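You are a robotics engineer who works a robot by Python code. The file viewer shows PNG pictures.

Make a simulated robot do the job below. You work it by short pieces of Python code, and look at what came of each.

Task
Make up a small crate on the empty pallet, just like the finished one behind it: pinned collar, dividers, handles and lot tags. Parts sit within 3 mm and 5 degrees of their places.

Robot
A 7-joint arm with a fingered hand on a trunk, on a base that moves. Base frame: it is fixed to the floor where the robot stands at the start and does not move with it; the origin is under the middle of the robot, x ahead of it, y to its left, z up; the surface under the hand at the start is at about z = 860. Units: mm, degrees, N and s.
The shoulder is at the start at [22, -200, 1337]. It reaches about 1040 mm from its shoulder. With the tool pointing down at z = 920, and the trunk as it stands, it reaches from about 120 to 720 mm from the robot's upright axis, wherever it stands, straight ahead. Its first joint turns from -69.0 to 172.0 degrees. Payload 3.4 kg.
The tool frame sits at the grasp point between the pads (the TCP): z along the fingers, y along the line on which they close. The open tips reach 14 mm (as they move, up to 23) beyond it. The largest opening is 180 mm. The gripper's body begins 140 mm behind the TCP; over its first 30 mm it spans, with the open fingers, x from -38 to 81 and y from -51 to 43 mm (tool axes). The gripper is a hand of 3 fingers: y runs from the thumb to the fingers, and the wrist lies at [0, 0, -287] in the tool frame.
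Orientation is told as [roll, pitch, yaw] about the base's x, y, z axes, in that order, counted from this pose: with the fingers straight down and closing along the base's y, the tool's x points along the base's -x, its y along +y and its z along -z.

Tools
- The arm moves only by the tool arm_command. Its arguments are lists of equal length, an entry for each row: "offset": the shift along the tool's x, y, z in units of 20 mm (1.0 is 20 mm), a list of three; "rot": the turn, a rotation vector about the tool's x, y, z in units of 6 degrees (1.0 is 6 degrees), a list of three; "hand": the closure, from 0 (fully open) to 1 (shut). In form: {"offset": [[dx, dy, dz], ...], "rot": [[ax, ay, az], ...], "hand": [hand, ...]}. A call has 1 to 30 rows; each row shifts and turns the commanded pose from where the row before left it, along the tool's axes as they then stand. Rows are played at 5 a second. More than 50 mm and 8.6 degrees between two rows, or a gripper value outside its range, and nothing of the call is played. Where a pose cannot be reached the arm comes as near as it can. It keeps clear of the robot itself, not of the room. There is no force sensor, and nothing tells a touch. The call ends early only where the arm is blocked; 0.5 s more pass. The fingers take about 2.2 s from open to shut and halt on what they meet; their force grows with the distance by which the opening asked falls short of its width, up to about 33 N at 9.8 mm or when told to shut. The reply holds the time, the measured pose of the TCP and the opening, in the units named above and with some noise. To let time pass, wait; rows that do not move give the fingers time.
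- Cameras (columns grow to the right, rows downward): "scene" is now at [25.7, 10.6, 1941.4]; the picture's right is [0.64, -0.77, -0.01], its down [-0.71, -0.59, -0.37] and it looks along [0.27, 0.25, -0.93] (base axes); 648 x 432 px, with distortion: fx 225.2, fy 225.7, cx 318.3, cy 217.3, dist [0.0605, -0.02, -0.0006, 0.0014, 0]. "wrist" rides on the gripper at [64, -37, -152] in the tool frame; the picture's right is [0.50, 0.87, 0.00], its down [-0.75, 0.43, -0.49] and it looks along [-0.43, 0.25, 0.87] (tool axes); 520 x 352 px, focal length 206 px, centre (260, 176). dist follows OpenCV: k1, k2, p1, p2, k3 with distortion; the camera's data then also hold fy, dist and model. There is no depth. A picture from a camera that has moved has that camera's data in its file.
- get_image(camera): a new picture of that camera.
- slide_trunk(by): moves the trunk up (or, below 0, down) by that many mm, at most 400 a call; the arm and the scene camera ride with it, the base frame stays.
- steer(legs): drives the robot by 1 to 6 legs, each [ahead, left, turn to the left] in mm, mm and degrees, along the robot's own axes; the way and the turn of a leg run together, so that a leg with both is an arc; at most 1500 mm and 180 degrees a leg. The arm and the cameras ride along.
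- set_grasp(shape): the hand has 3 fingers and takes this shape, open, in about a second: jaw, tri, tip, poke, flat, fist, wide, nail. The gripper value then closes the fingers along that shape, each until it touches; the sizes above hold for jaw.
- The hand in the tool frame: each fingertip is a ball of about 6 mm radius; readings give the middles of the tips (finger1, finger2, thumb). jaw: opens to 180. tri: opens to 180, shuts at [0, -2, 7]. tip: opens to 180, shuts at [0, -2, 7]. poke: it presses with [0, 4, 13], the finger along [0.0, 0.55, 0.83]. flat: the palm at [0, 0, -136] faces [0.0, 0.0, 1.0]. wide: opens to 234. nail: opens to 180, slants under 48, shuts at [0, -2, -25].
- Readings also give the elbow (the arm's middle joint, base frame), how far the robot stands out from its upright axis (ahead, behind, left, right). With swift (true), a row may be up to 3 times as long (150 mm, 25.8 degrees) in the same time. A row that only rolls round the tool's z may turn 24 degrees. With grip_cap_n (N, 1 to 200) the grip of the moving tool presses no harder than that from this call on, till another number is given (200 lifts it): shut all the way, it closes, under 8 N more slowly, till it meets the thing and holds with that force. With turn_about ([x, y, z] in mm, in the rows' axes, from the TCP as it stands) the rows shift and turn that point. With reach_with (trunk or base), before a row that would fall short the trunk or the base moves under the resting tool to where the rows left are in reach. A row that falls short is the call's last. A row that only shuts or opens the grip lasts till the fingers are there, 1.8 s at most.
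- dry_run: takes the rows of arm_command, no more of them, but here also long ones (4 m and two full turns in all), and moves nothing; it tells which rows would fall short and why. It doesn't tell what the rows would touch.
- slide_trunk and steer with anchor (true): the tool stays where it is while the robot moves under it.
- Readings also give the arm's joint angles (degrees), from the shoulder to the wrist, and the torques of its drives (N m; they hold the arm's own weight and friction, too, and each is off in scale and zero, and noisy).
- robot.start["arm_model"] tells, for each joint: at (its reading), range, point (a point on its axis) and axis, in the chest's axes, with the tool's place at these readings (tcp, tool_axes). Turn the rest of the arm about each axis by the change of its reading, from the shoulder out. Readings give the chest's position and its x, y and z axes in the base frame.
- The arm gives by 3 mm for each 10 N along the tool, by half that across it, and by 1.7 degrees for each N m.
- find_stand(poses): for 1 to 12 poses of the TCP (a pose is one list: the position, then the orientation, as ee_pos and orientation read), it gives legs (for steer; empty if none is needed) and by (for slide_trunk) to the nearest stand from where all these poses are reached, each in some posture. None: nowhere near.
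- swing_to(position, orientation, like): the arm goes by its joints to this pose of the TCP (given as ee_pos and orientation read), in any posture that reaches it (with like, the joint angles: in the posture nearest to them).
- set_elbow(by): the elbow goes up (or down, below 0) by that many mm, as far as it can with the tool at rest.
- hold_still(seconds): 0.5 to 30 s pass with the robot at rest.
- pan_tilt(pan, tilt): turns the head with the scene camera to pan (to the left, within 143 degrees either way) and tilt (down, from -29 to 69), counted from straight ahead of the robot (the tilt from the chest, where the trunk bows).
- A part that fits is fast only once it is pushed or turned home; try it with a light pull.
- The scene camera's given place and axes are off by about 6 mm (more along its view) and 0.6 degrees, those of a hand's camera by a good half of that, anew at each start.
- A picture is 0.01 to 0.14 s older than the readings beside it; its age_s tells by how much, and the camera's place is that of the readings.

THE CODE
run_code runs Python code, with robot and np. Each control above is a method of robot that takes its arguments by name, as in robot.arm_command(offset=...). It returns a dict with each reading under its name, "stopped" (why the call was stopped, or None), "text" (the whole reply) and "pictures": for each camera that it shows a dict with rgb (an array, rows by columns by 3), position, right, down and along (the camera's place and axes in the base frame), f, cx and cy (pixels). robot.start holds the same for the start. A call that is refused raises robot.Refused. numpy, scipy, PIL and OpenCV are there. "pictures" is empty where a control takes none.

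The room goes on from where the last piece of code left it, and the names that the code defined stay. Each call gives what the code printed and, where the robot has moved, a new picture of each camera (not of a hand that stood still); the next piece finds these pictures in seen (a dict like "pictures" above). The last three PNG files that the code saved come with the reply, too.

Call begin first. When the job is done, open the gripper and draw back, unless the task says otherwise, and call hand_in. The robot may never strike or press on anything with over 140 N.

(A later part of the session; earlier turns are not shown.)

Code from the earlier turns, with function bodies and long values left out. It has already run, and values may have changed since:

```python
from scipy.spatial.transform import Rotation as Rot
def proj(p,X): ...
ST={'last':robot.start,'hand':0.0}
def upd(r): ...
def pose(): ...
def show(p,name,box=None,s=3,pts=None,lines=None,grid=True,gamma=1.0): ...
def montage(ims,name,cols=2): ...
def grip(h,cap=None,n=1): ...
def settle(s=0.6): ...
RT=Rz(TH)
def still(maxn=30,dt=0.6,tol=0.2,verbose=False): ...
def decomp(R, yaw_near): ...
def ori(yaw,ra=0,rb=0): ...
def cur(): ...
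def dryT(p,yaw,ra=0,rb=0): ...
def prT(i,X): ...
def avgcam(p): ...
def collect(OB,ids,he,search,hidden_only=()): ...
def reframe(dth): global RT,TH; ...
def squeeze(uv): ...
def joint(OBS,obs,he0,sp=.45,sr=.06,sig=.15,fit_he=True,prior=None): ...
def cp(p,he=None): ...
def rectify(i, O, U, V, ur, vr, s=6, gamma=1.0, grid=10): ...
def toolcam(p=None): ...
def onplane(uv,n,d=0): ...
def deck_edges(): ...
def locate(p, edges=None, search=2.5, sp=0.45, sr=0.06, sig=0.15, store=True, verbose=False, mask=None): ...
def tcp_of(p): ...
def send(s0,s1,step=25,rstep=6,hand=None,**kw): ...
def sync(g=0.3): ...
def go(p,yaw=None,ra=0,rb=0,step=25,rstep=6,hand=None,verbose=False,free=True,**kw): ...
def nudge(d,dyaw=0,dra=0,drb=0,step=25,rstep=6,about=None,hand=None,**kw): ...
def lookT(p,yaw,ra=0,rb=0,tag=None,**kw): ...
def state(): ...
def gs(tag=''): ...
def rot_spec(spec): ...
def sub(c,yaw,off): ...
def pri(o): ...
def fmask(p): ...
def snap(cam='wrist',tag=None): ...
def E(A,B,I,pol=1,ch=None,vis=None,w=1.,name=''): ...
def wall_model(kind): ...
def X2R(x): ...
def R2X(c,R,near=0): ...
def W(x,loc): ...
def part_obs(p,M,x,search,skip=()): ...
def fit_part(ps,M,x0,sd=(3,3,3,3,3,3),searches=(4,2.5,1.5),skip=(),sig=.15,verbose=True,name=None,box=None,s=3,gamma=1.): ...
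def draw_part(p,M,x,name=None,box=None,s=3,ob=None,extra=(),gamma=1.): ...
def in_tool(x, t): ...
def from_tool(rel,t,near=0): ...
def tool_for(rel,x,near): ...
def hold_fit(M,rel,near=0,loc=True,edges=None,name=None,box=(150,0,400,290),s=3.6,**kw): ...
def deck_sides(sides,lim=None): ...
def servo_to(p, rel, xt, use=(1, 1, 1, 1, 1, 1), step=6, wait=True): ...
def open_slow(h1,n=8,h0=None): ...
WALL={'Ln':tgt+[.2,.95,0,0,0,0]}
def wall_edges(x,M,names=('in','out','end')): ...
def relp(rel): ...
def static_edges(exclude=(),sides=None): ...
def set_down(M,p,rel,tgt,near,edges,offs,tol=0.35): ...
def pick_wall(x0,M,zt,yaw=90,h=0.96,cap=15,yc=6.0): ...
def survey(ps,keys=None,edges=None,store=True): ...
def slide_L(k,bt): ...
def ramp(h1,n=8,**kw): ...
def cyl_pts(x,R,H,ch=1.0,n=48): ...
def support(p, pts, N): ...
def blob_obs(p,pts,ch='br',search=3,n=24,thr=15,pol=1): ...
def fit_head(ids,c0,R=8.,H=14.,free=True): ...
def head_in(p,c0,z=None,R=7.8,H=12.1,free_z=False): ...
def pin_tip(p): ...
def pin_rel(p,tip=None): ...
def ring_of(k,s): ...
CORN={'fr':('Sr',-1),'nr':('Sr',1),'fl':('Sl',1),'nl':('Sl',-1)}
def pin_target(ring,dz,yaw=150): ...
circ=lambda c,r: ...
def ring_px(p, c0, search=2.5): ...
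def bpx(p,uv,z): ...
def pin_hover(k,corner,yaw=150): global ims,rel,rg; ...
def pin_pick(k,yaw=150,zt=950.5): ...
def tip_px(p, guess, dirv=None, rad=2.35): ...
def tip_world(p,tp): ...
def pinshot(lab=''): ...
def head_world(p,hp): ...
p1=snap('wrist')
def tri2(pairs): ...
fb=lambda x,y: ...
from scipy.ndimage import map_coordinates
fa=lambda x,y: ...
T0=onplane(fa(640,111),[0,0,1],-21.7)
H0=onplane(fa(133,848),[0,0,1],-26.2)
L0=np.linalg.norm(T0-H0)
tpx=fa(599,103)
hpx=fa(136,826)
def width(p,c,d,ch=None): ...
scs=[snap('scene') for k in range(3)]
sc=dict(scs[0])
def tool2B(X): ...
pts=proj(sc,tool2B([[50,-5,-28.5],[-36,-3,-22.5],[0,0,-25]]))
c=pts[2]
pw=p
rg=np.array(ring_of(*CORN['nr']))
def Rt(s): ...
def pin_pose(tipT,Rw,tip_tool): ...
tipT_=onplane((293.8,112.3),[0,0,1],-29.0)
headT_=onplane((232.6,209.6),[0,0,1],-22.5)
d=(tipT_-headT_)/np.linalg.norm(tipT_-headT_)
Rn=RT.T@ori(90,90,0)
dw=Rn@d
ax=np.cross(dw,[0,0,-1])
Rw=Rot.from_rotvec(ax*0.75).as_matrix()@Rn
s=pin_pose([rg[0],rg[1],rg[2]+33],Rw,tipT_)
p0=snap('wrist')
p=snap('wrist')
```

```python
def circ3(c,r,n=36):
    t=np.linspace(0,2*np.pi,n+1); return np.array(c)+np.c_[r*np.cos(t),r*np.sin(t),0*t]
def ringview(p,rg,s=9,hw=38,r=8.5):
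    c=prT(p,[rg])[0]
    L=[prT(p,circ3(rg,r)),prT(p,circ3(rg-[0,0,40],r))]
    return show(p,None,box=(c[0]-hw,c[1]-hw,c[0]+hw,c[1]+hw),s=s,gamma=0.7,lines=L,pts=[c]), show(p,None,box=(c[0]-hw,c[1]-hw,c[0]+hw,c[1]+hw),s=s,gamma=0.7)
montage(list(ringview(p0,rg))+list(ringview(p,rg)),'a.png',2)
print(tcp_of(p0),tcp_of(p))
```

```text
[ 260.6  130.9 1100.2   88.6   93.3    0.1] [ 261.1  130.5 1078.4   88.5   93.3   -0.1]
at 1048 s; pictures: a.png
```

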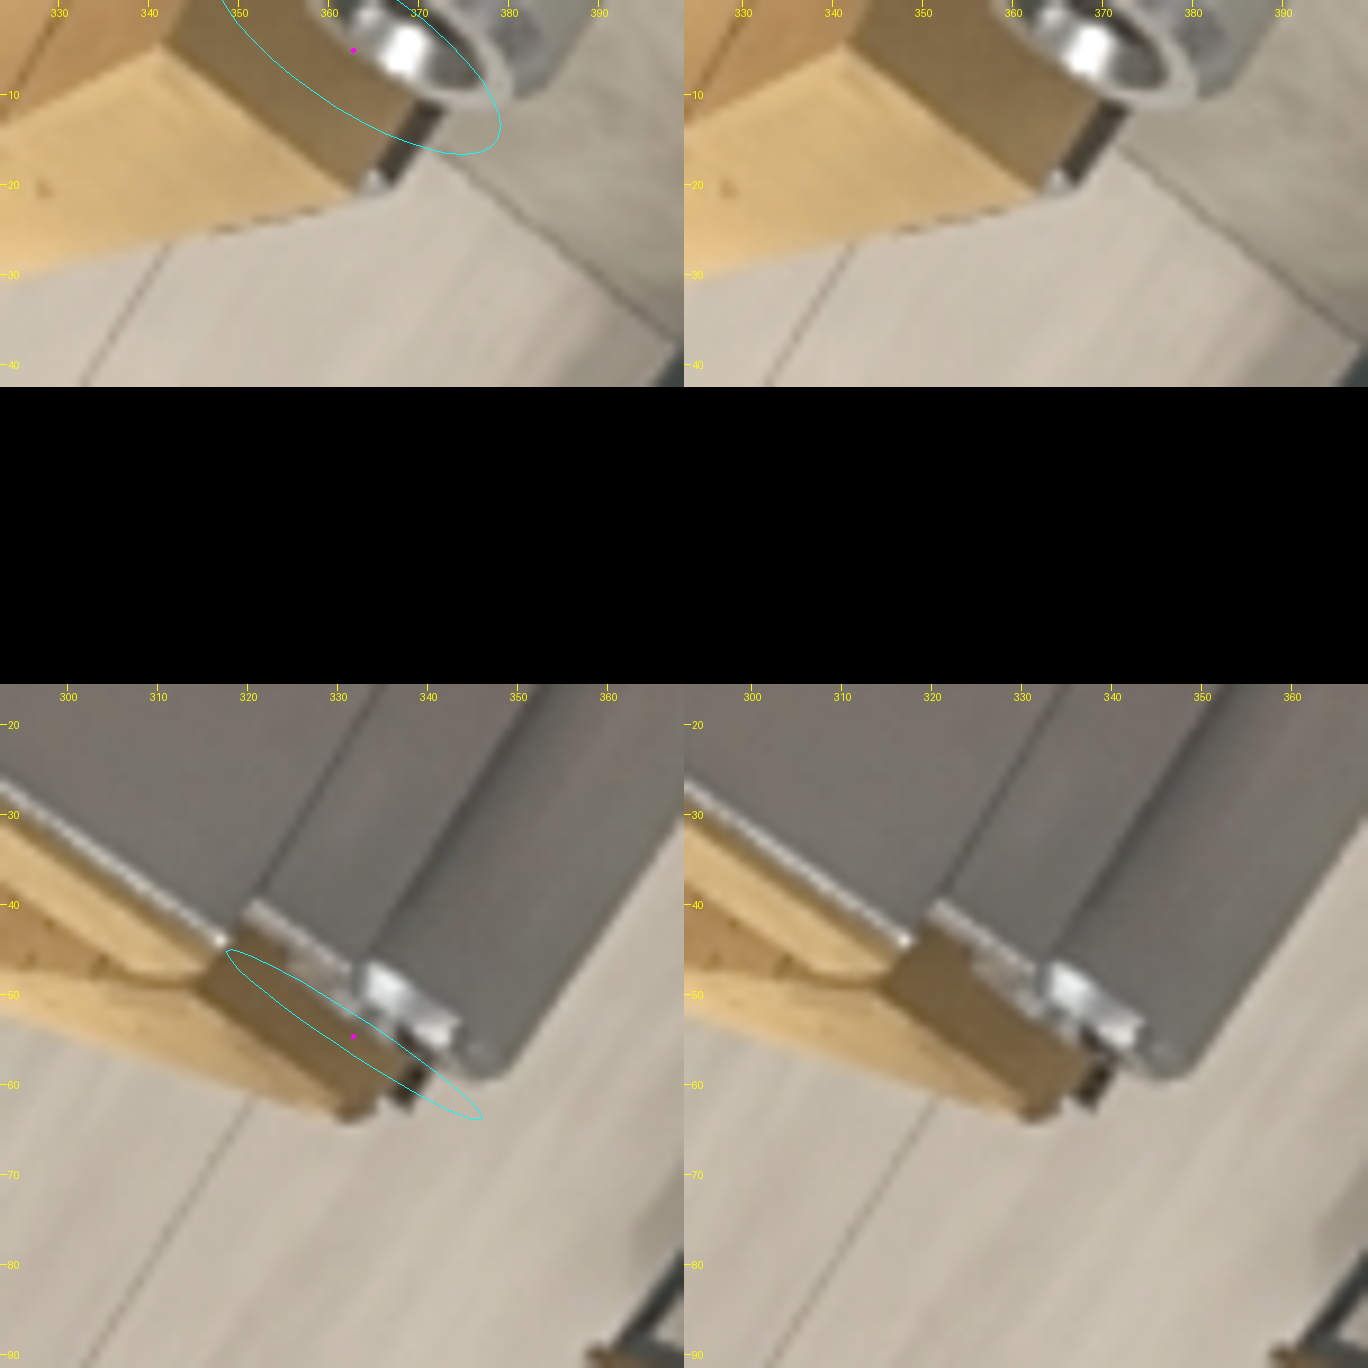

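```python
nudge([-1.7,1.0,-26],step=5); still(); state()
p=snap('wrist'); print(tcp_of(p))
s_=tcp_of(p); tipw=s_[:3]+Rt(s_)@tipT_; print('tip',tipw)
show(p,'a.png',box=(255,50,355,150),s=10,gamma=0.7,lines=[prT(p,circ3(rg+[-1.5,0,-2],7.2))])
```

```text
t 1051.6 tcp [ 259.2  132.3 1052.2   88.6   93.4    0.1] cmd [ 258.7  132.3 1052.2   88.5   93.2   -0.1] w 6.8 tips [[5.7, 3.3, -26.2], [-5.4, 4.5, -26.5], [-0.3, -10.8, -26.2]] tq [9.0, 14.4, 4.18, 6.42, -0.47, 1.09, 0.08]
[ 259.   132.6 1053.    88.6   93.3    0.1]
tip [ 263.8  106.5 1001. ]
at 1052 s; pictures: scene, wrist, a.png
```

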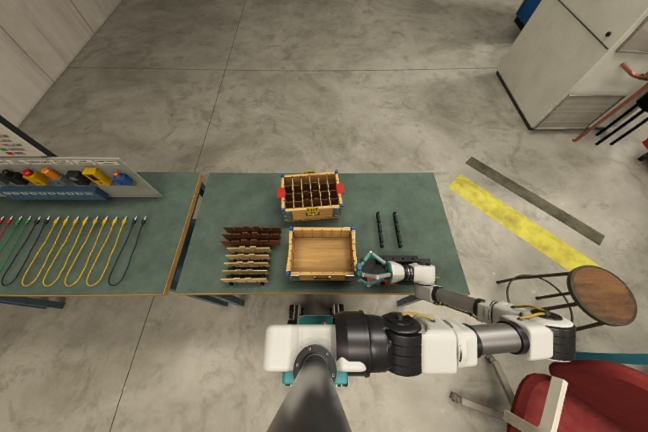

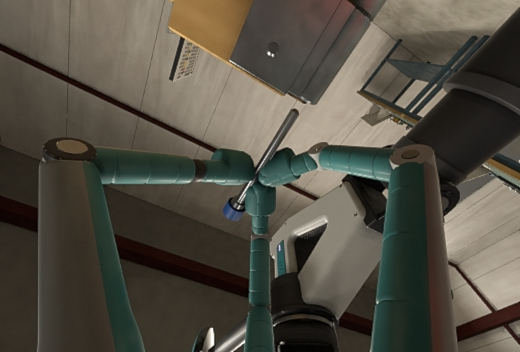

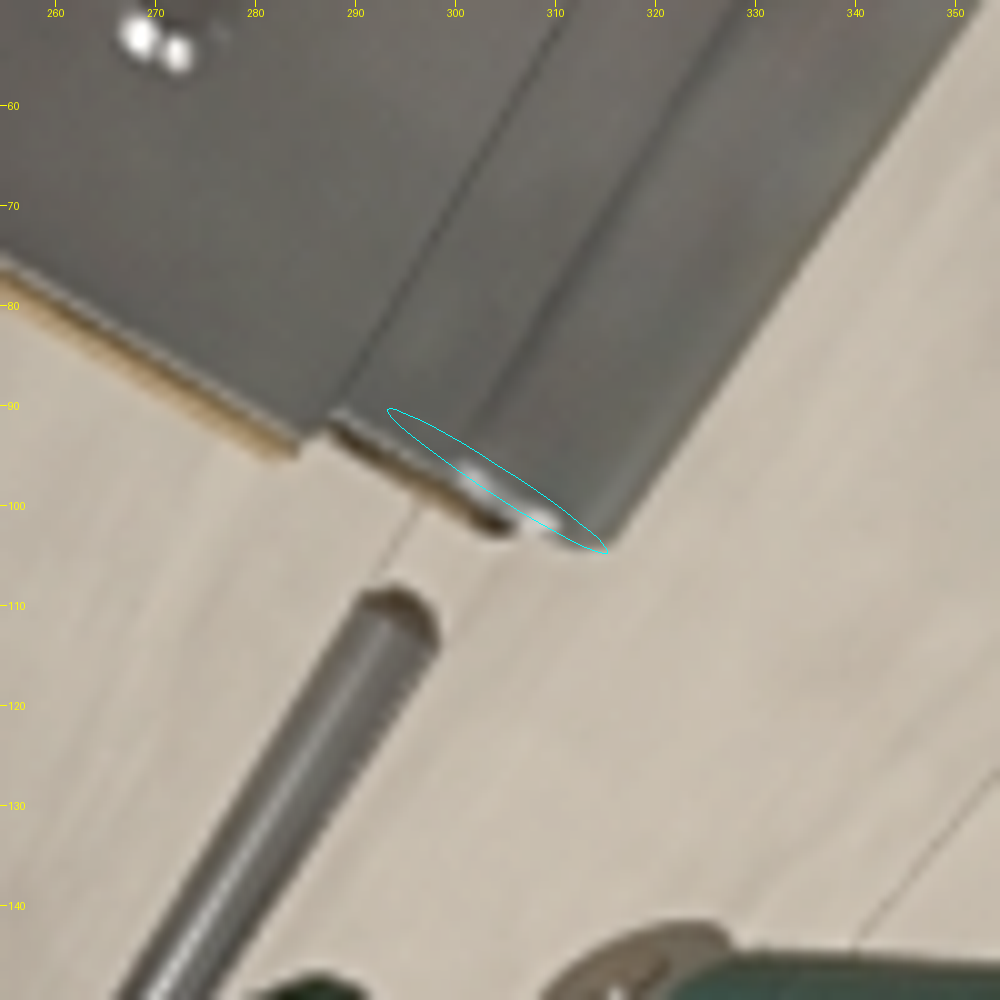

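```python
def blue_c(p,box=(205,185,255,240)):
    im=p['rgb'].astype(float)[box[1]:box[3],box[0]:box[2]]
    w=np.clip(im[...,2]-0.5*(im[...,0]+im[...,1])-12,0,20)
    yy,xx=np.mgrid[box[1]:box[3],box[0]:box[2]]
    return np.array([(w*xx).sum(),(w*yy).sum()])/max(w.sum(),1e-9)
b0=blue_c(p); print(b0)
ims=[]
for dz in (-7,-3,-3,-5):
    nudge([-0.1,0,dz],step=2); settle(0.6)
    p=snap('wrist'); b=blue_c(p); print(cur(),b-b0)
    ims.append(show(p,None,box=(205,70,335,230),s=3,gamma=0.7))
    if np.linalg.norm(b-b0)>2.0: break
montage(ims,'a.png',4)
```

```text
[230.5 211.9]
[ 259.2  130.4 1045.8   88.5   93.4   -0.1] [ 0. -0.]
[ 257.5  131.1 1043.2   88.5   93.3   -0.1] [ 1.  -1.5]
[ 258.6  131.2 1040.5   88.7   93.4    0.3] [ 1.  -1.5]
[ 259.   131.3 1034.8   88.4   93.3   -0.2] [ 0.9 -1.9]
at 1058 s; pictures: scene, wrist, a.png
```

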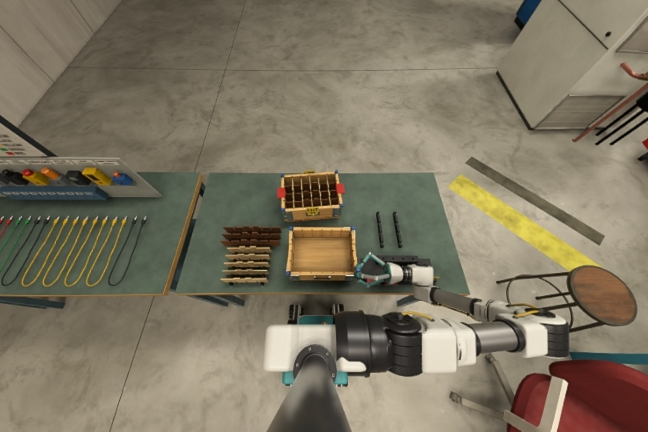

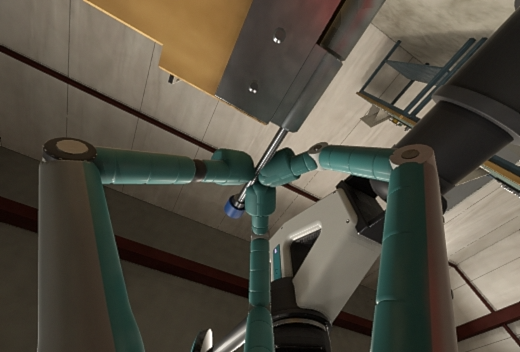

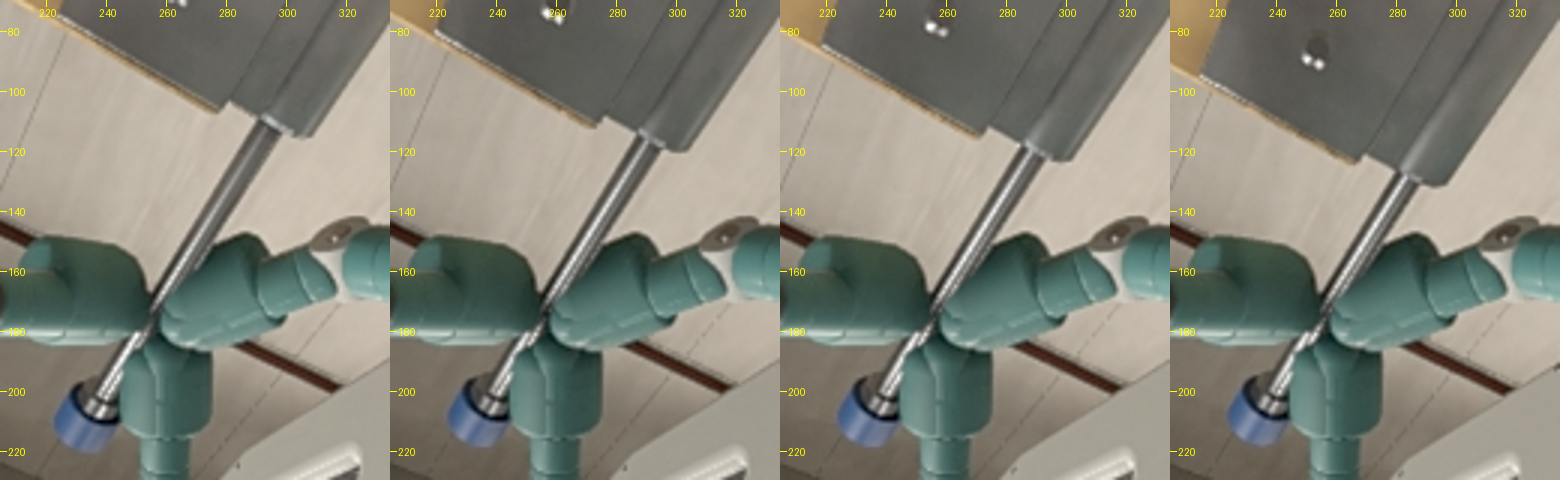

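```python
ims=[]
for d in ([0,-2.3,-3],[0,0,-5],[0,0,-4]):
    nudge(d,step=2); settle(0.6)
    p=snap('wrist'); b=blue_c(p); print(cur(),b-b0, ST['last']['joint torques'])
    ims.append(show(p,None,box=(205,70,335,230),s=3.9,gamma=0.7))
montage(ims,'a.png',3)
```

```text
[ 260.   128.8 1032.6   88.6   93.3    0.1] [ 0.8 -1.3] [9.18, 14.86, 4.14, 6.79, -0.44, 1.04, 0.0]
[ 257.9  128.  1027.3   88.4   93.3   -0.2] [ 1.4 -1. ] [9.34, 14.77, 4.03, 6.57, -0.45, 1.01, 0.01]
[ 258.1  129.7 1022.    88.6   93.4    0.1] [ 1.7 -1.3] [9.42, 14.61, 4.32, 6.85, -0.5, 1.07, 0.0]
at 1063 s; pictures: scene, wrist, a.png
```

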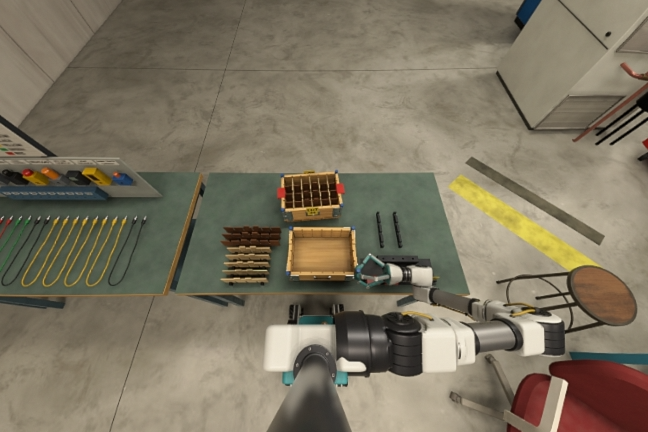

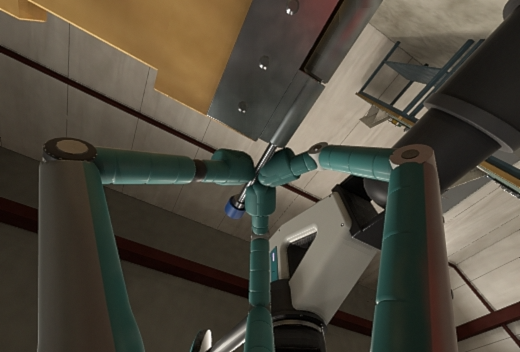

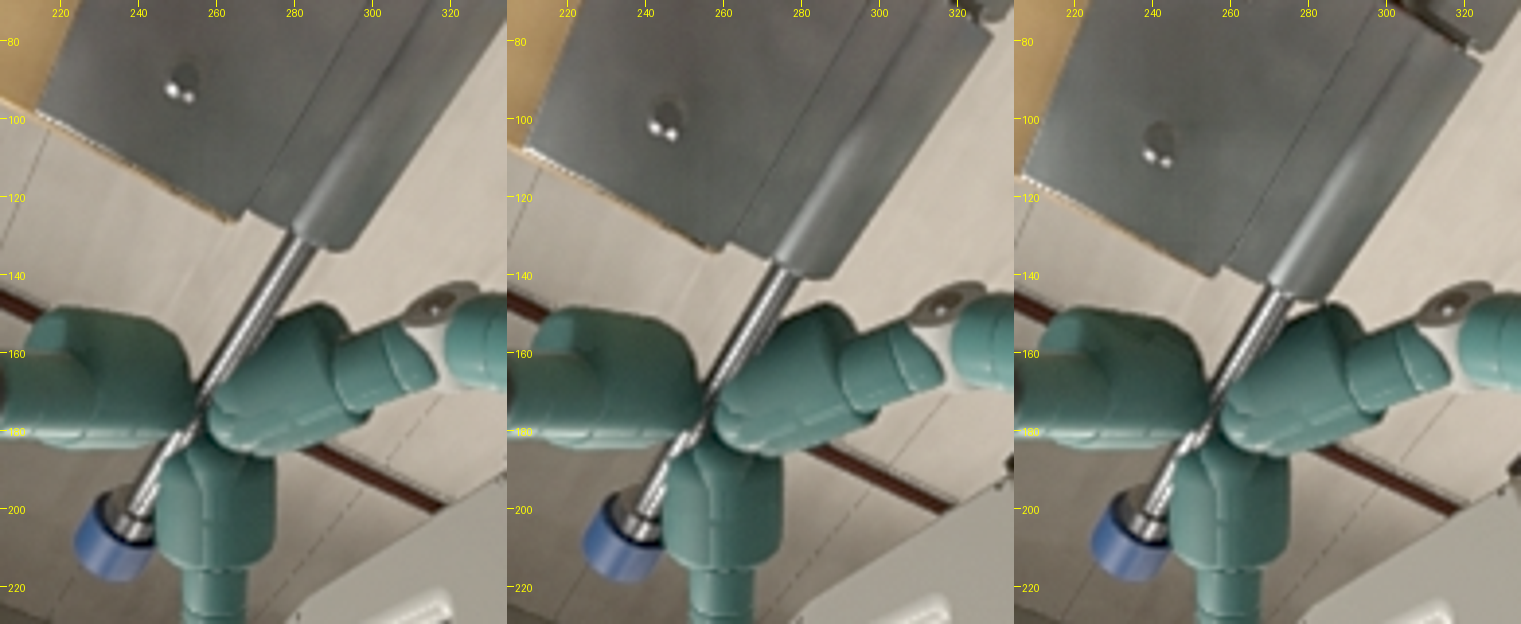

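```python
ims=[]
open_slow(0.93,n=5); settle(0.6); gs(); p=snap('wrist'); ims.append(show(p,None,box=(205,70,335,230),s=3.9,gamma=0.7))
open_slow(0.87,n=5); settle(0.8); gs(); p=snap('wrist'); ims.append(show(p,None,box=(205,70,335,230),s=3.9,gamma=0.7))
montage(ims,'a.png',2)
```

```text
w 13.2 tips [[8.8, 6.6, -25.1], [-10.0, 7.4, -26.0], [0.3, -12.3, -24.6]]
 w 23.4 tips [[15.0, 8.7, -25.8], [-15.1, 9.2, -25.3], [0.3, -17.5, -25.1]]
at 1067 s; pictures: scene, wrist, a.png
```

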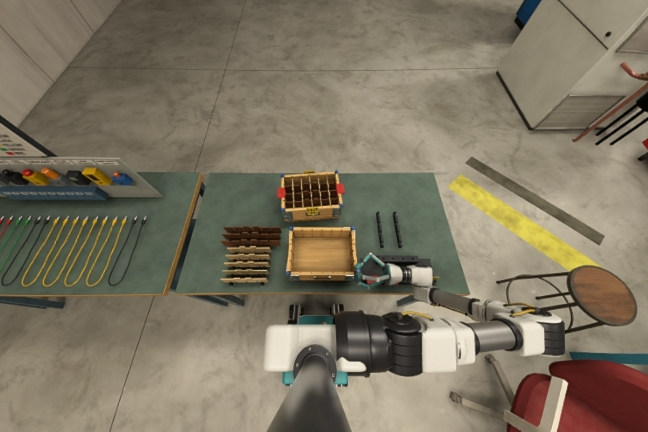

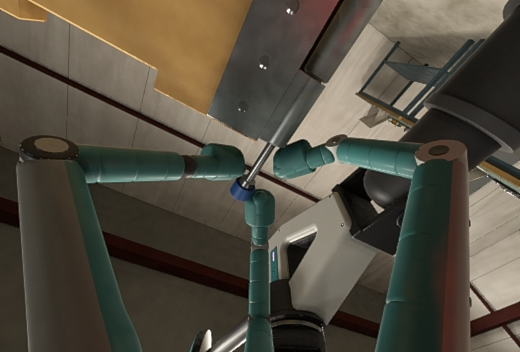

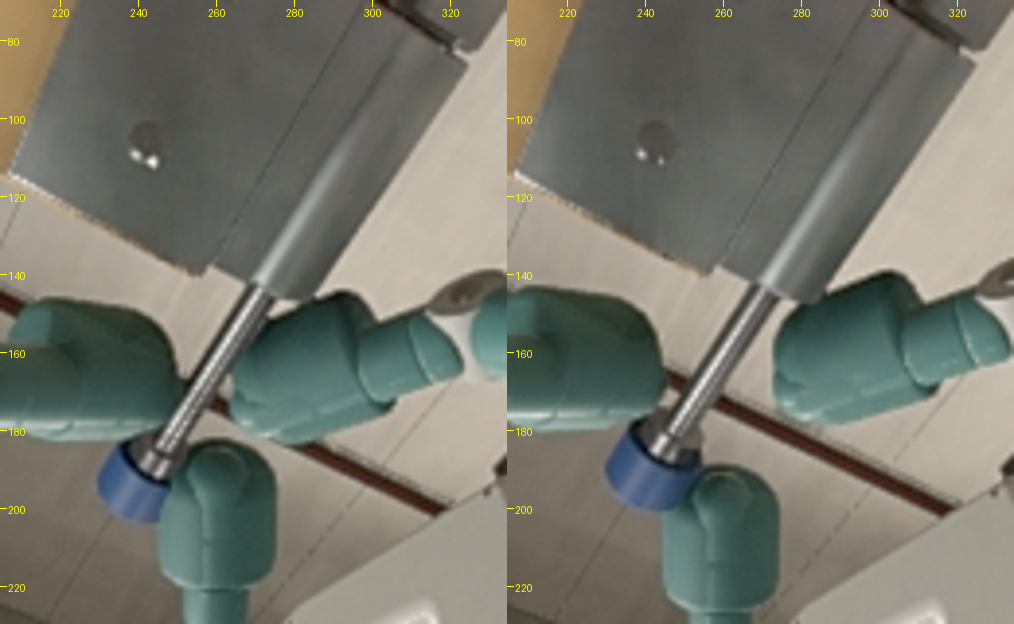

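```python
open_slow(0.82,n=4); settle(0.5)
p=snap('wrist'); ims=[show(p,None,box=(205,20,385,230),s=3.6,gamma=0.7)]
nudge([0,-35,3],step=6); still(); state()
p=snap('wrist'); ims.append(show(p,None,box=(205,20,385,230),s=3.6,gamma=0.7))
montage(ims,'a.png',2)
```

```text
t 1071.5 tcp [ 258.5   93.5 1024.5   88.3   93.4   -0.2] cmd [ 258.3   95.  1025.2   88.5   93.2   -0.1] w 32.7 tips [[20.0, 11.4, -25.4], [-19.2, 10.4, -25.5], [0.3, -21.4, -24.1]] tq [9.59, 15.13, 4.36, 5.31, -0.38, 0.97, 0.09]
at 1071 s; pictures: scene, wrist, a.png
```

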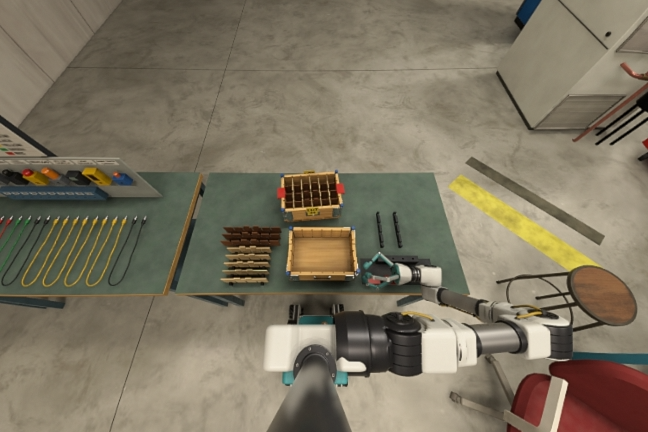

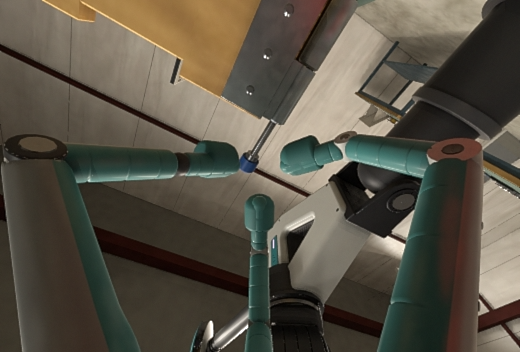

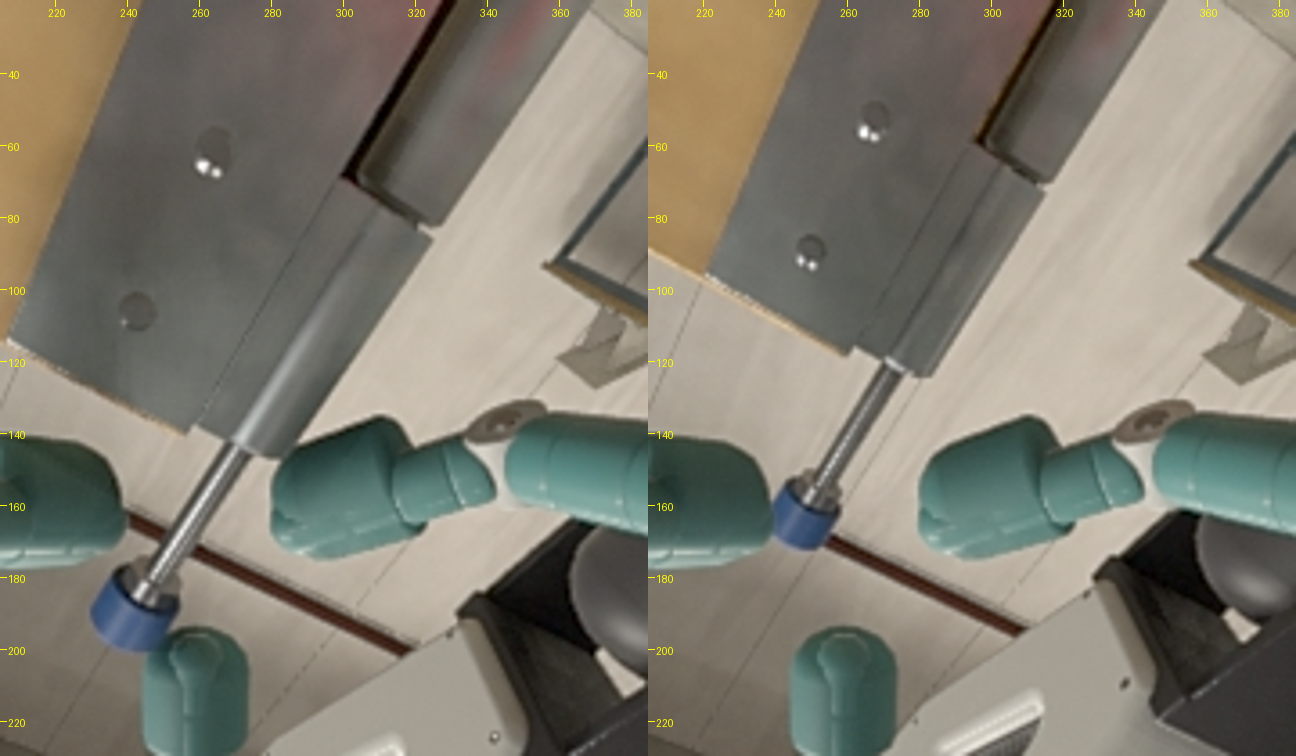

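```python
go([300,40,1100],90,90,0,step=20,verbose=True)
go([340,40,1120],150,0,0,step=20,rstep=6,verbose=True)
r=robot.set_grasp(shape='jaw'); upd(r); ST['hand']=0
p1=lookT([275,120,1085],150,0,-15,hand=0)
show(p1,'a.png',s=3,gamma=0.8,pts=list(prT(p1,[rg])))
```

```text
t 1074.1 [ 301.1   37.6 1099.5   90.1   90.1    0.2] off [ 1.1 -2.4 -0.5  0.1  0.1  0.2] j [34, 94, -84, 110, 0, 74, -51]
t 1079.4 [ 340.8   39.4 1121.1  150.2    0.     0.1] off [ 0.8 -0.6  1.1  0.2  0.   0.1] j [70, 65, -52, 127, -85, 110, 0]
  NOTE ['out of reach, approached as far as the arm can: row 6 (row 6: joint 4 at its end (1 is at the shoulder); short by 17.0 mm and 2.0 degrees)']
Traceback (most recent call last):
  File "code119", line 4, in <module>
    p1=lookT([275,120,1085],150,0,-15,hand=0)
  File "code26", line 31, in lookT
    r=go(p,yaw,ra,rb,**kw); q=snap('wrist',tag)
  File "code26", line 21, in go
    r=send(s0,s1,step,rstep,hand,**kw)
  File "code26", line 12, in send
    ST['cmd']=cur(); raise RuntimeError('move ended early at %s'%cur())
                     ^^^^^^^^^^^^^^^^^^^^^^^^^^^^^^^^^^^^^^^^^^^^^^^^^^
RuntimeError: move ended early at [ 296.4   93.9 1095.7  150.2   -0.1  -10.1]
at 1082 s; pictures: scene, wrist
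```

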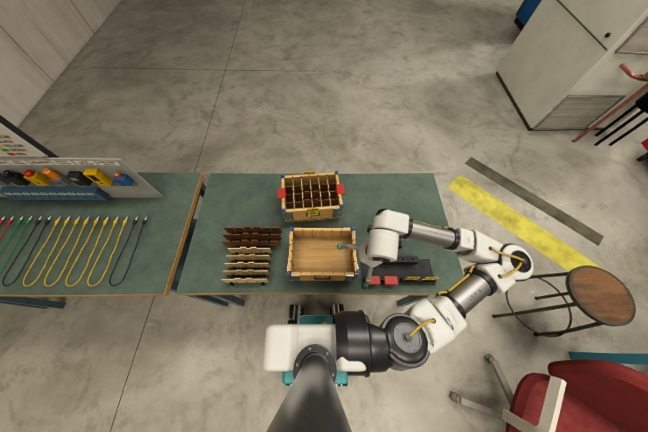

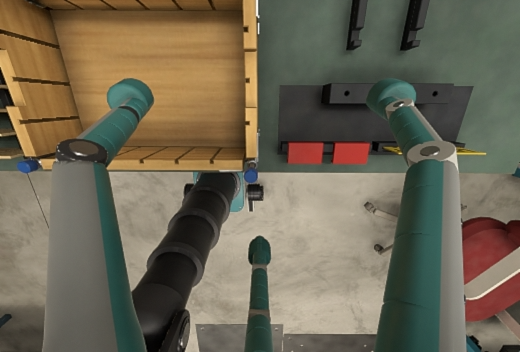

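```python
still(); ST['cmd']=cur(); p1=snap('wrist')
for yw in (90,150,210):
    print(yw,dryT([264,106,1065],yw,0,0))
print(dryT([264,106,1025],150,0,0))
show(p1,'a.png',box=(200,110,310,210),s=9,gamma=0.8,pts=list(prT(p1,[rg,rg+[0,0,52]])))
print(WALL, CORN)
```

```text
90 every row is in reach
150 every row is in reach
210 every row is in reach
every row is in reach
{'Ln': array([264.5, 249.3, 995.3,   0.1,   0. ,  -0. ]), 'Lf': array([470.9, 250.4, 995.4, 179.8,   0. ,   0. ]), 'Sr': array([367.9, 105.9, 995.4,  90.2,   0. ,   0. ]), 'Sl': array([368.4, 393.6, 995.4, -90. ,  -0. ,   0. ])} {'fr': ('Sr', -1), 'nr': ('Sr', 1), 'fl': ('Sl', 1), 'nl': ('Sl', -1)}
at 1083 s; pictures: scene, wrist, a.png
```

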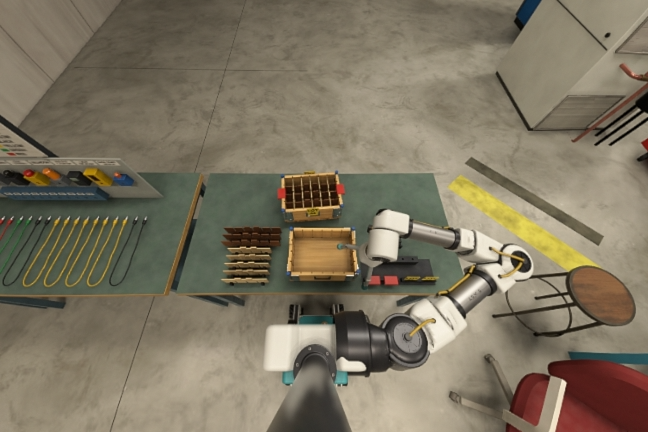

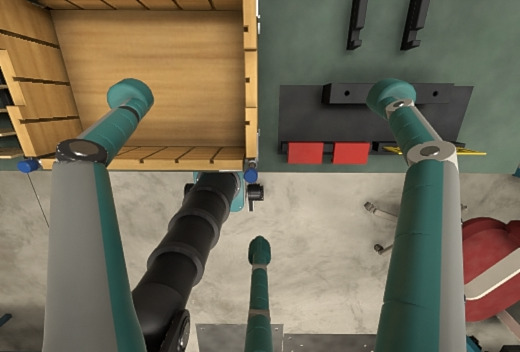

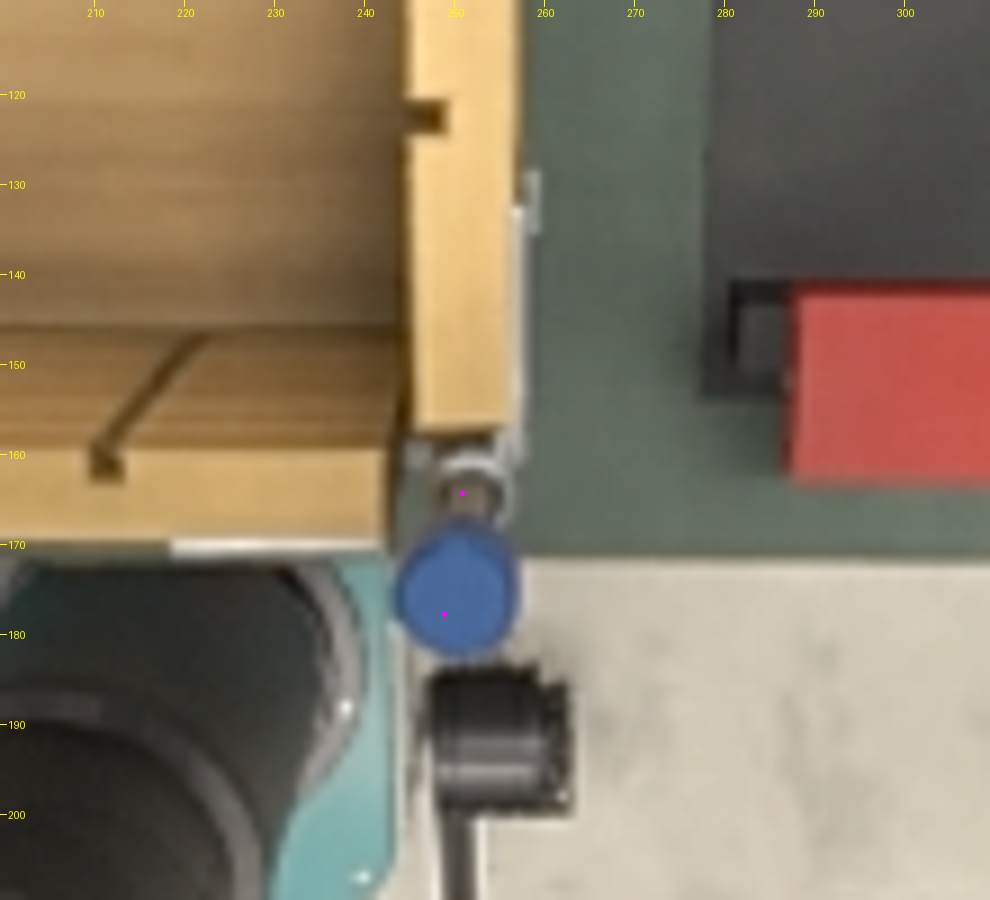

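```python
hp=bpx(p1,(250.3,175.6),1045); print(hp)
grip(0.9); 
go([hp[0],hp[1],1075],150,0,0,step=15,verbose=True)
grip(1.0,cap=4); settle(0.5); gs()
p=snap('wrist'); 
show(p,'a.png',box=(200,90,320,210),s=8,gamma=0.8,pts=list(prT(p,[rg,hp])))
print(tri2([(p1,(250.3,175.6)),(p,prT(p,[hp])[0])]))
```

```text
[ 267.3  104.1 1045. ]
t 1088.3 [ 267.7  104.2 1074.6  150.1    0.2   -0.3] off [ 0.5  0.1 -0.4  0.1  0.2 -0.3] j [77, 61, -70, 141, -88, 100, 19]
 w 0.0 tips [[5.3, 2.3, 8.2], [-4.3, 3.1, 8.3], [0.1, -3.8, 7.5]]
(array([ 267.3,  104.1, 1045. ]), np.float64(1.888768629093311e-12))
at 1090 s; pictures: scene, wrist, a.png
```

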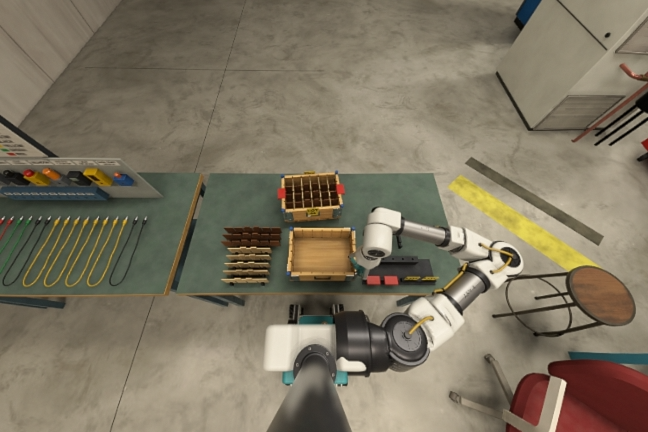

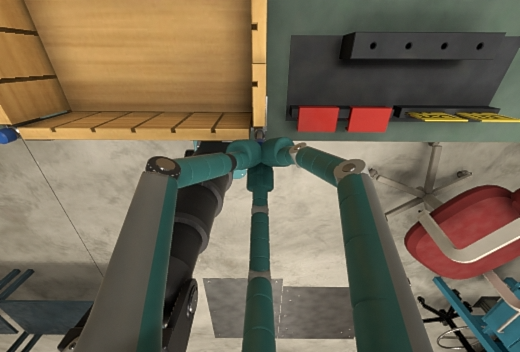

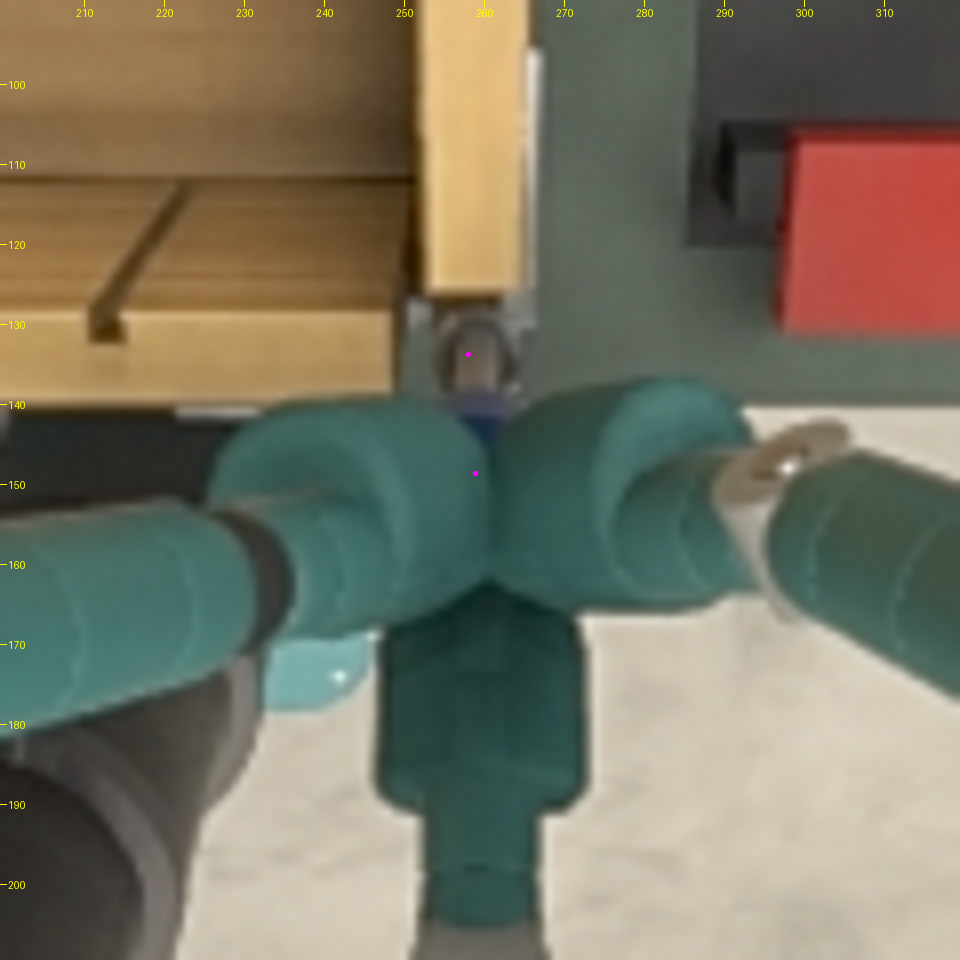

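```python
nudge([-1.3,0,-11],step=4); still(); state()
ims=[]
for k in range(7):
    nudge([0,0,-1.8],step=3); settle(0.5); state()
    p=snap('wrist'); ims.append(show(p,None,box=(230,115,290,175),s=6,gamma=0.7))
    if cur()[2]-ST['cmd'][2]>3.5: break
montage(ims,'a.png',4)
```

```text
t 1092.5 tcp [ 265.7  103.7 1064.1  150.1    0.2   -0.3] cmd [ 266.1  104.1 1063.9  150.     0.    -0.1] w 0.0 tips [[5.3, 2.3, 8.2], [-4.3, 3.1, 8.3], [0.1, -3.8, 7.5]] tq [18.84, 2.91, 5.51, 1.08, 0.67, 0.01, 0.02]
t 1093.7 tcp [ 266.4  103.9 1063.5  150.1    0.2   -0.3] cmd [ 266.1  104.1 1062.1  150.     0.    -0.1] w 0.0 tips [[5.3, 2.3, 8.2], [-4.3, 3.1, 8.3], [0.1, -3.8, 7.5]] tq [18.56, 2.28, 5.2, 1.26, 0.69, 0.05, 0.03]
t 1094.9 tcp [ 265.8  102.1 1060.8  150.1    0.2   -0.3] cmd [ 266.1  104.1 1060.3  150.     0.    -0.1] w 0.0 tips [[5.3, 2.3, 8.2], [-4.3, 3.1, 8.3], [0.1, -3.8, 7.5]] tq [18.24, 3.0, 5.14, 1.87, 0.62, 0.02, 0.09]
t 1095.9 tcp [ 264.9  103.2 1059.7  150.1    0.2   -0.3] cmd [ 266.1  104.1 1058.5  150.     0.    -0.1] w 0.0 tips [[5.3, 2.3, 8.2], [-4.3, 3.1, 8.3], [0.1, -3.8, 7.5]] tq [18.64, 2.5, 5.29, 1.48, 0.61, -0.01, 0.01]
t 1096.9 tcp [ 265.3  103.4 1057.6  150.1    0.2   -0.3] cmd [ 266.1  104.1 1056.7  150.     0.    -0.1] w 0.0 tips [[5.3, 2.3, 8.2], [-4.3, 3.1, 8.3], [0.1, -3.8, 7.5]] tq [18.45, 3.19, 4.95, 1.65, 0.61, 0.01, 0.02]
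t 1098.0 tcp [ 266.   102.9 1056.7  150.1    0.2   -0.3] cmd [ 266.1  104.1 1054.9  150.     0.    -0.1] w 0.0 tips [[5.3, 2.3, 8.2], [-4.3, 3.1, 8.3], [0.1, -3.8, 7.5]] tq [18.74, 3.32, 5.21, 1.6, 0.57, -0.05, 0.05]
t 1099.0 tcp [ 266.3  103.5 1054.1  150.1    0.2   -0.3] cmd [ 266.1  104.1 1053.1  150.     0.    -0.1] w 0.0 tips [[5.3, 2.3, 8.2], [-4.3, 3.1, 8.3], [0.1, -3.8, 7.5]] tq [18.2, 2.44, 5.29, 1.76, 0.65, -0.05, 0.04]
t 1100.0 tcp [ 266.8  102.4 1051.7  150.1    0.2   -0.3] cmd [ 266.1  104.1 1051.3  150.     0.    -0.1] w 0.0 tips [[5.3, 2.3, 8.2], [-4.3, 3.1, 8.3], [0.1, -3.8, 7.5]] tq [18.23, 3.19, 5.18, 2.09, 0.61, -0.01, 0.0]
at 1100 s; pictures: scene, wrist, a.png
```

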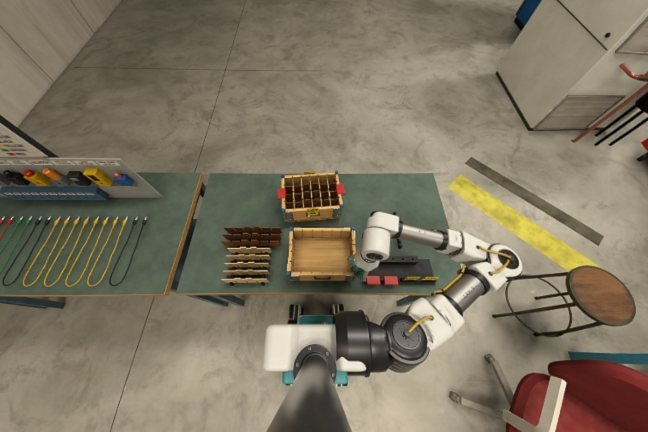

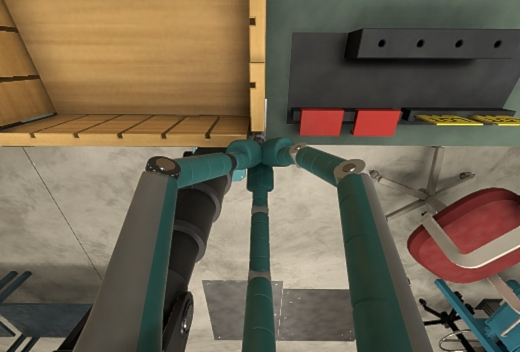

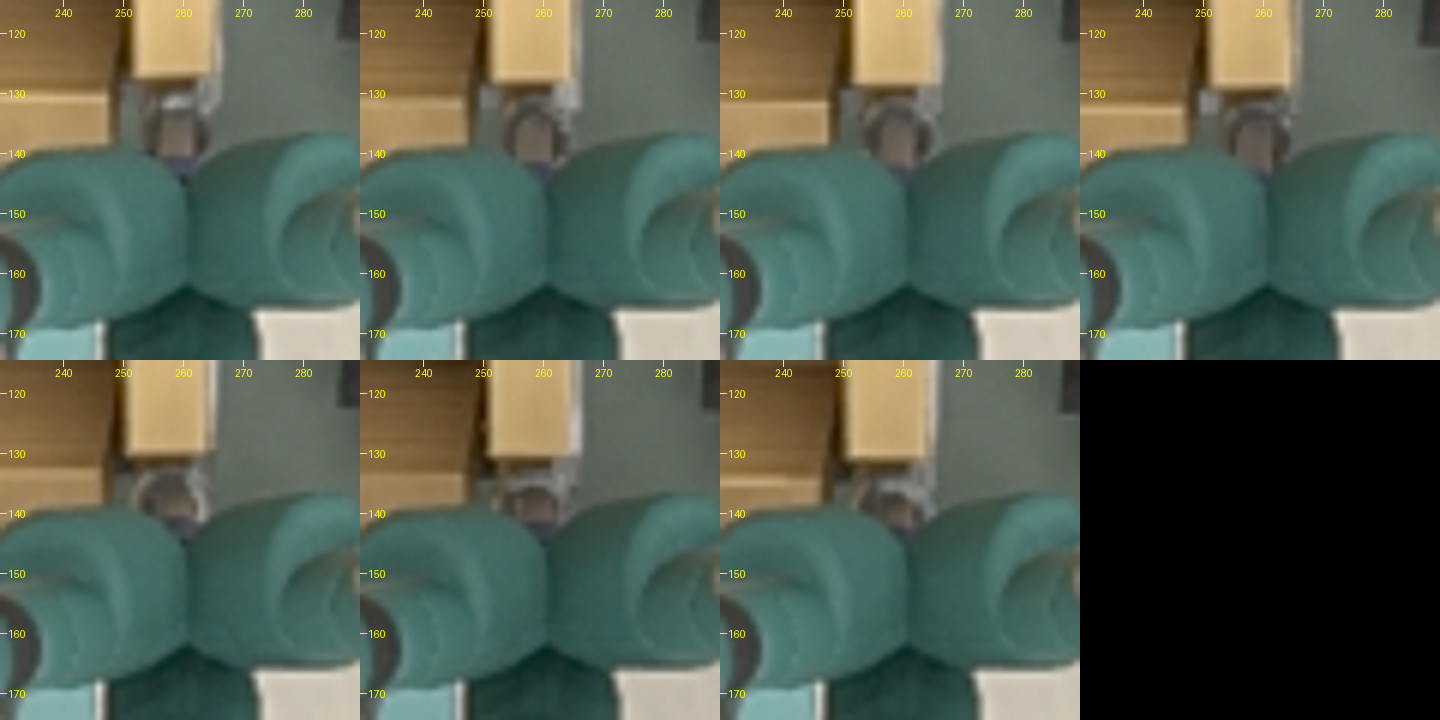

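```python
ims=[]
for dz in (-6,-6,-6,-6,-3,-1.5,-1.5,-1.5,-1.5):
    nudge([-0.15,0.1,dz],step=3); settle(0.5); state()
    p=snap('wrist'); ims.append(show(p,None,box=(230,115,290,175),s=5,gamma=0.7))
    if cur()[2]-ST['cmd'][2]>3.0: break
montage(ims,'a.png',5)
```

```text
t 1101.9 tcp [ 266.6  102.  1046.8  150.1    0.2   -0.3] cmd [ 266.   104.2 1045.3  150.     0.    -0.1] w 0.0 tips [[5.3, 2.3, 8.2], [-4.3, 3.1, 8.3], [0.1, -3.8, 7.5]] tq [18.46, 3.47, 5.47, 2.09, 0.61, 0.02, 0.05]
t 1103.8 tcp [ 265.5  102.6 1041.6  150.1    0.2   -0.3] cmd [ 265.8  104.3 1039.3  150.     0.    -0.1] w 0.0 tips [[5.3, 2.3, 8.2], [-4.3, 3.1, 8.3], [0.1, -3.8, 7.5]] tq [18.2, 3.81, 4.98, 2.06, 0.61, 0.03, -0.01]
t 1105.9 tcp [ 267.1  103.7 1034.2  150.1    0.2   -0.3] cmd [ 265.7  104.4 1033.3  150.     0.    -0.1] w 0.0 tips [[5.3, 2.3, 8.2], [-4.3, 3.1, 8.3], [0.1, -3.8, 7.5]] tq [18.09, 2.88, 5.53, 2.72, 0.63, 0.01, 0.03]
t 1107.6 tcp [ 267.1  103.3 1030.6  150.1    0.2   -0.3] cmd [ 265.5  104.5 1027.3  150.     0.    -0.1] w 0.0 tips [[5.3, 2.3, 8.2], [-4.3, 3.1, 8.3], [0.1, -3.8, 7.5]] tq [18.68, 3.23, 5.17, 2.56, 0.65, -0.02, 0.0]
at 1108 s; pictures: scene, wrist, a.png
```

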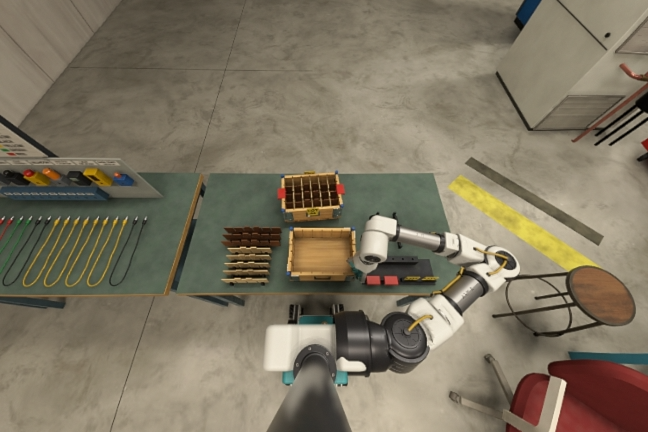

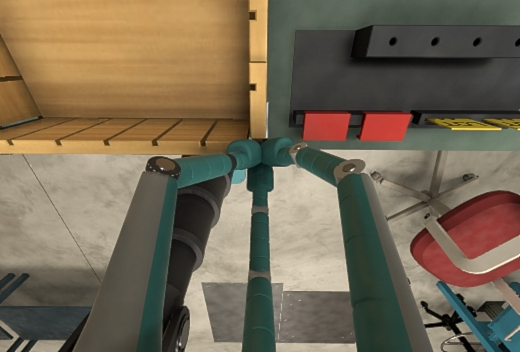

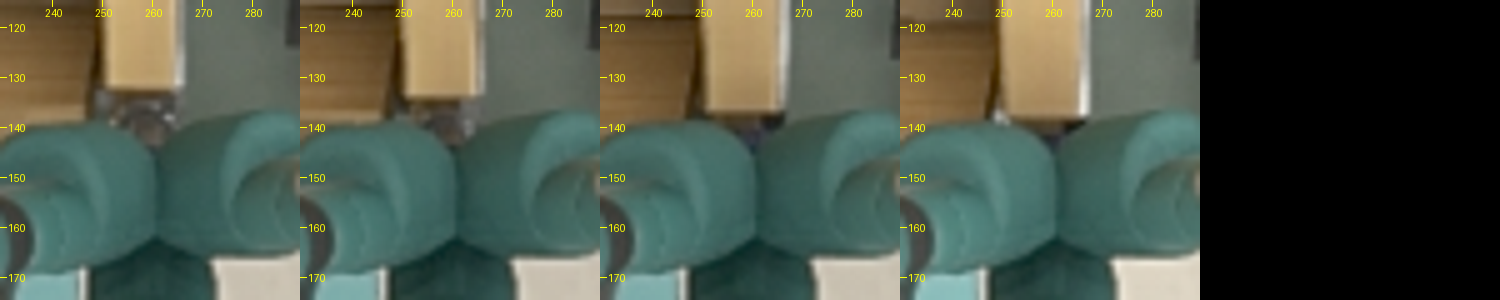

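```python
ims=[]
t0=np.array(ST['last']['joint torques'])
for dz in (-3,-2,-1.5,-1.5,-1.5,-1.5,-1.5):
    nudge([-0.2,0.2,dz],step=3); settle(0.6); state()
    p=snap('wrist'); ims.append(show(p,None,box=(230,115,290,175),s=5,gamma=0.7))
    if ST['last']['joint torques'][0]<t0[0]-2.0: break
montage(ims,'a.png',4)
```

```text
t 1109.1 tcp [ 266.   102.8 1026.5  150.1    0.2   -0.3] cmd [ 265.3  104.7 1024.3  150.     0.    -0.1] w 0.0 tips [[5.3, 2.3, 8.2], [-4.3, 3.1, 8.3], [0.1, -3.8, 7.5]] tq [18.07, 3.0, 5.37, 2.82, 0.64, 0.01, 0.08]
t 1110.2 tcp [ 266.4  103.4 1025.1  150.1    0.2   -0.3] cmd [ 265.1  104.9 1022.3  150.     0.    -0.1] w 0.0 tips [[5.3, 2.3, 8.2], [-4.3, 3.1, 8.3], [0.1, -3.8, 7.5]] tq [18.2, 3.38, 5.13, 2.51, 0.64, 0.01, 0.0]
t 1111.5 tcp [ 266.1  103.4 1023.6  150.1    0.2   -0.3] cmd [ 264.9  105.1 1020.8  150.     0.    -0.1] w 0.0 tips [[5.3, 2.3, 8.2], [-4.3, 3.1, 8.3], [0.1, -3.8, 7.5]] tq [17.64, 3.79, 5.2, 2.86, 0.65, 0.04, 0.01]
t 1112.5 tcp [ 266.2  103.7 1023.3  150.1    0.2   -0.3] cmd [ 264.7  105.3 1019.3  150.     0.    -0.1] w 0.0 tips [[5.3, 2.3, 8.2], [-5.9, 2.6, 6.2], [0.1, -3.8, 7.5]] tq [16.17, 4.03, 4.6, 2.41, 0.2, 0.03, 0.03]
at 1112 s; pictures: scene, wrist, a.png
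```

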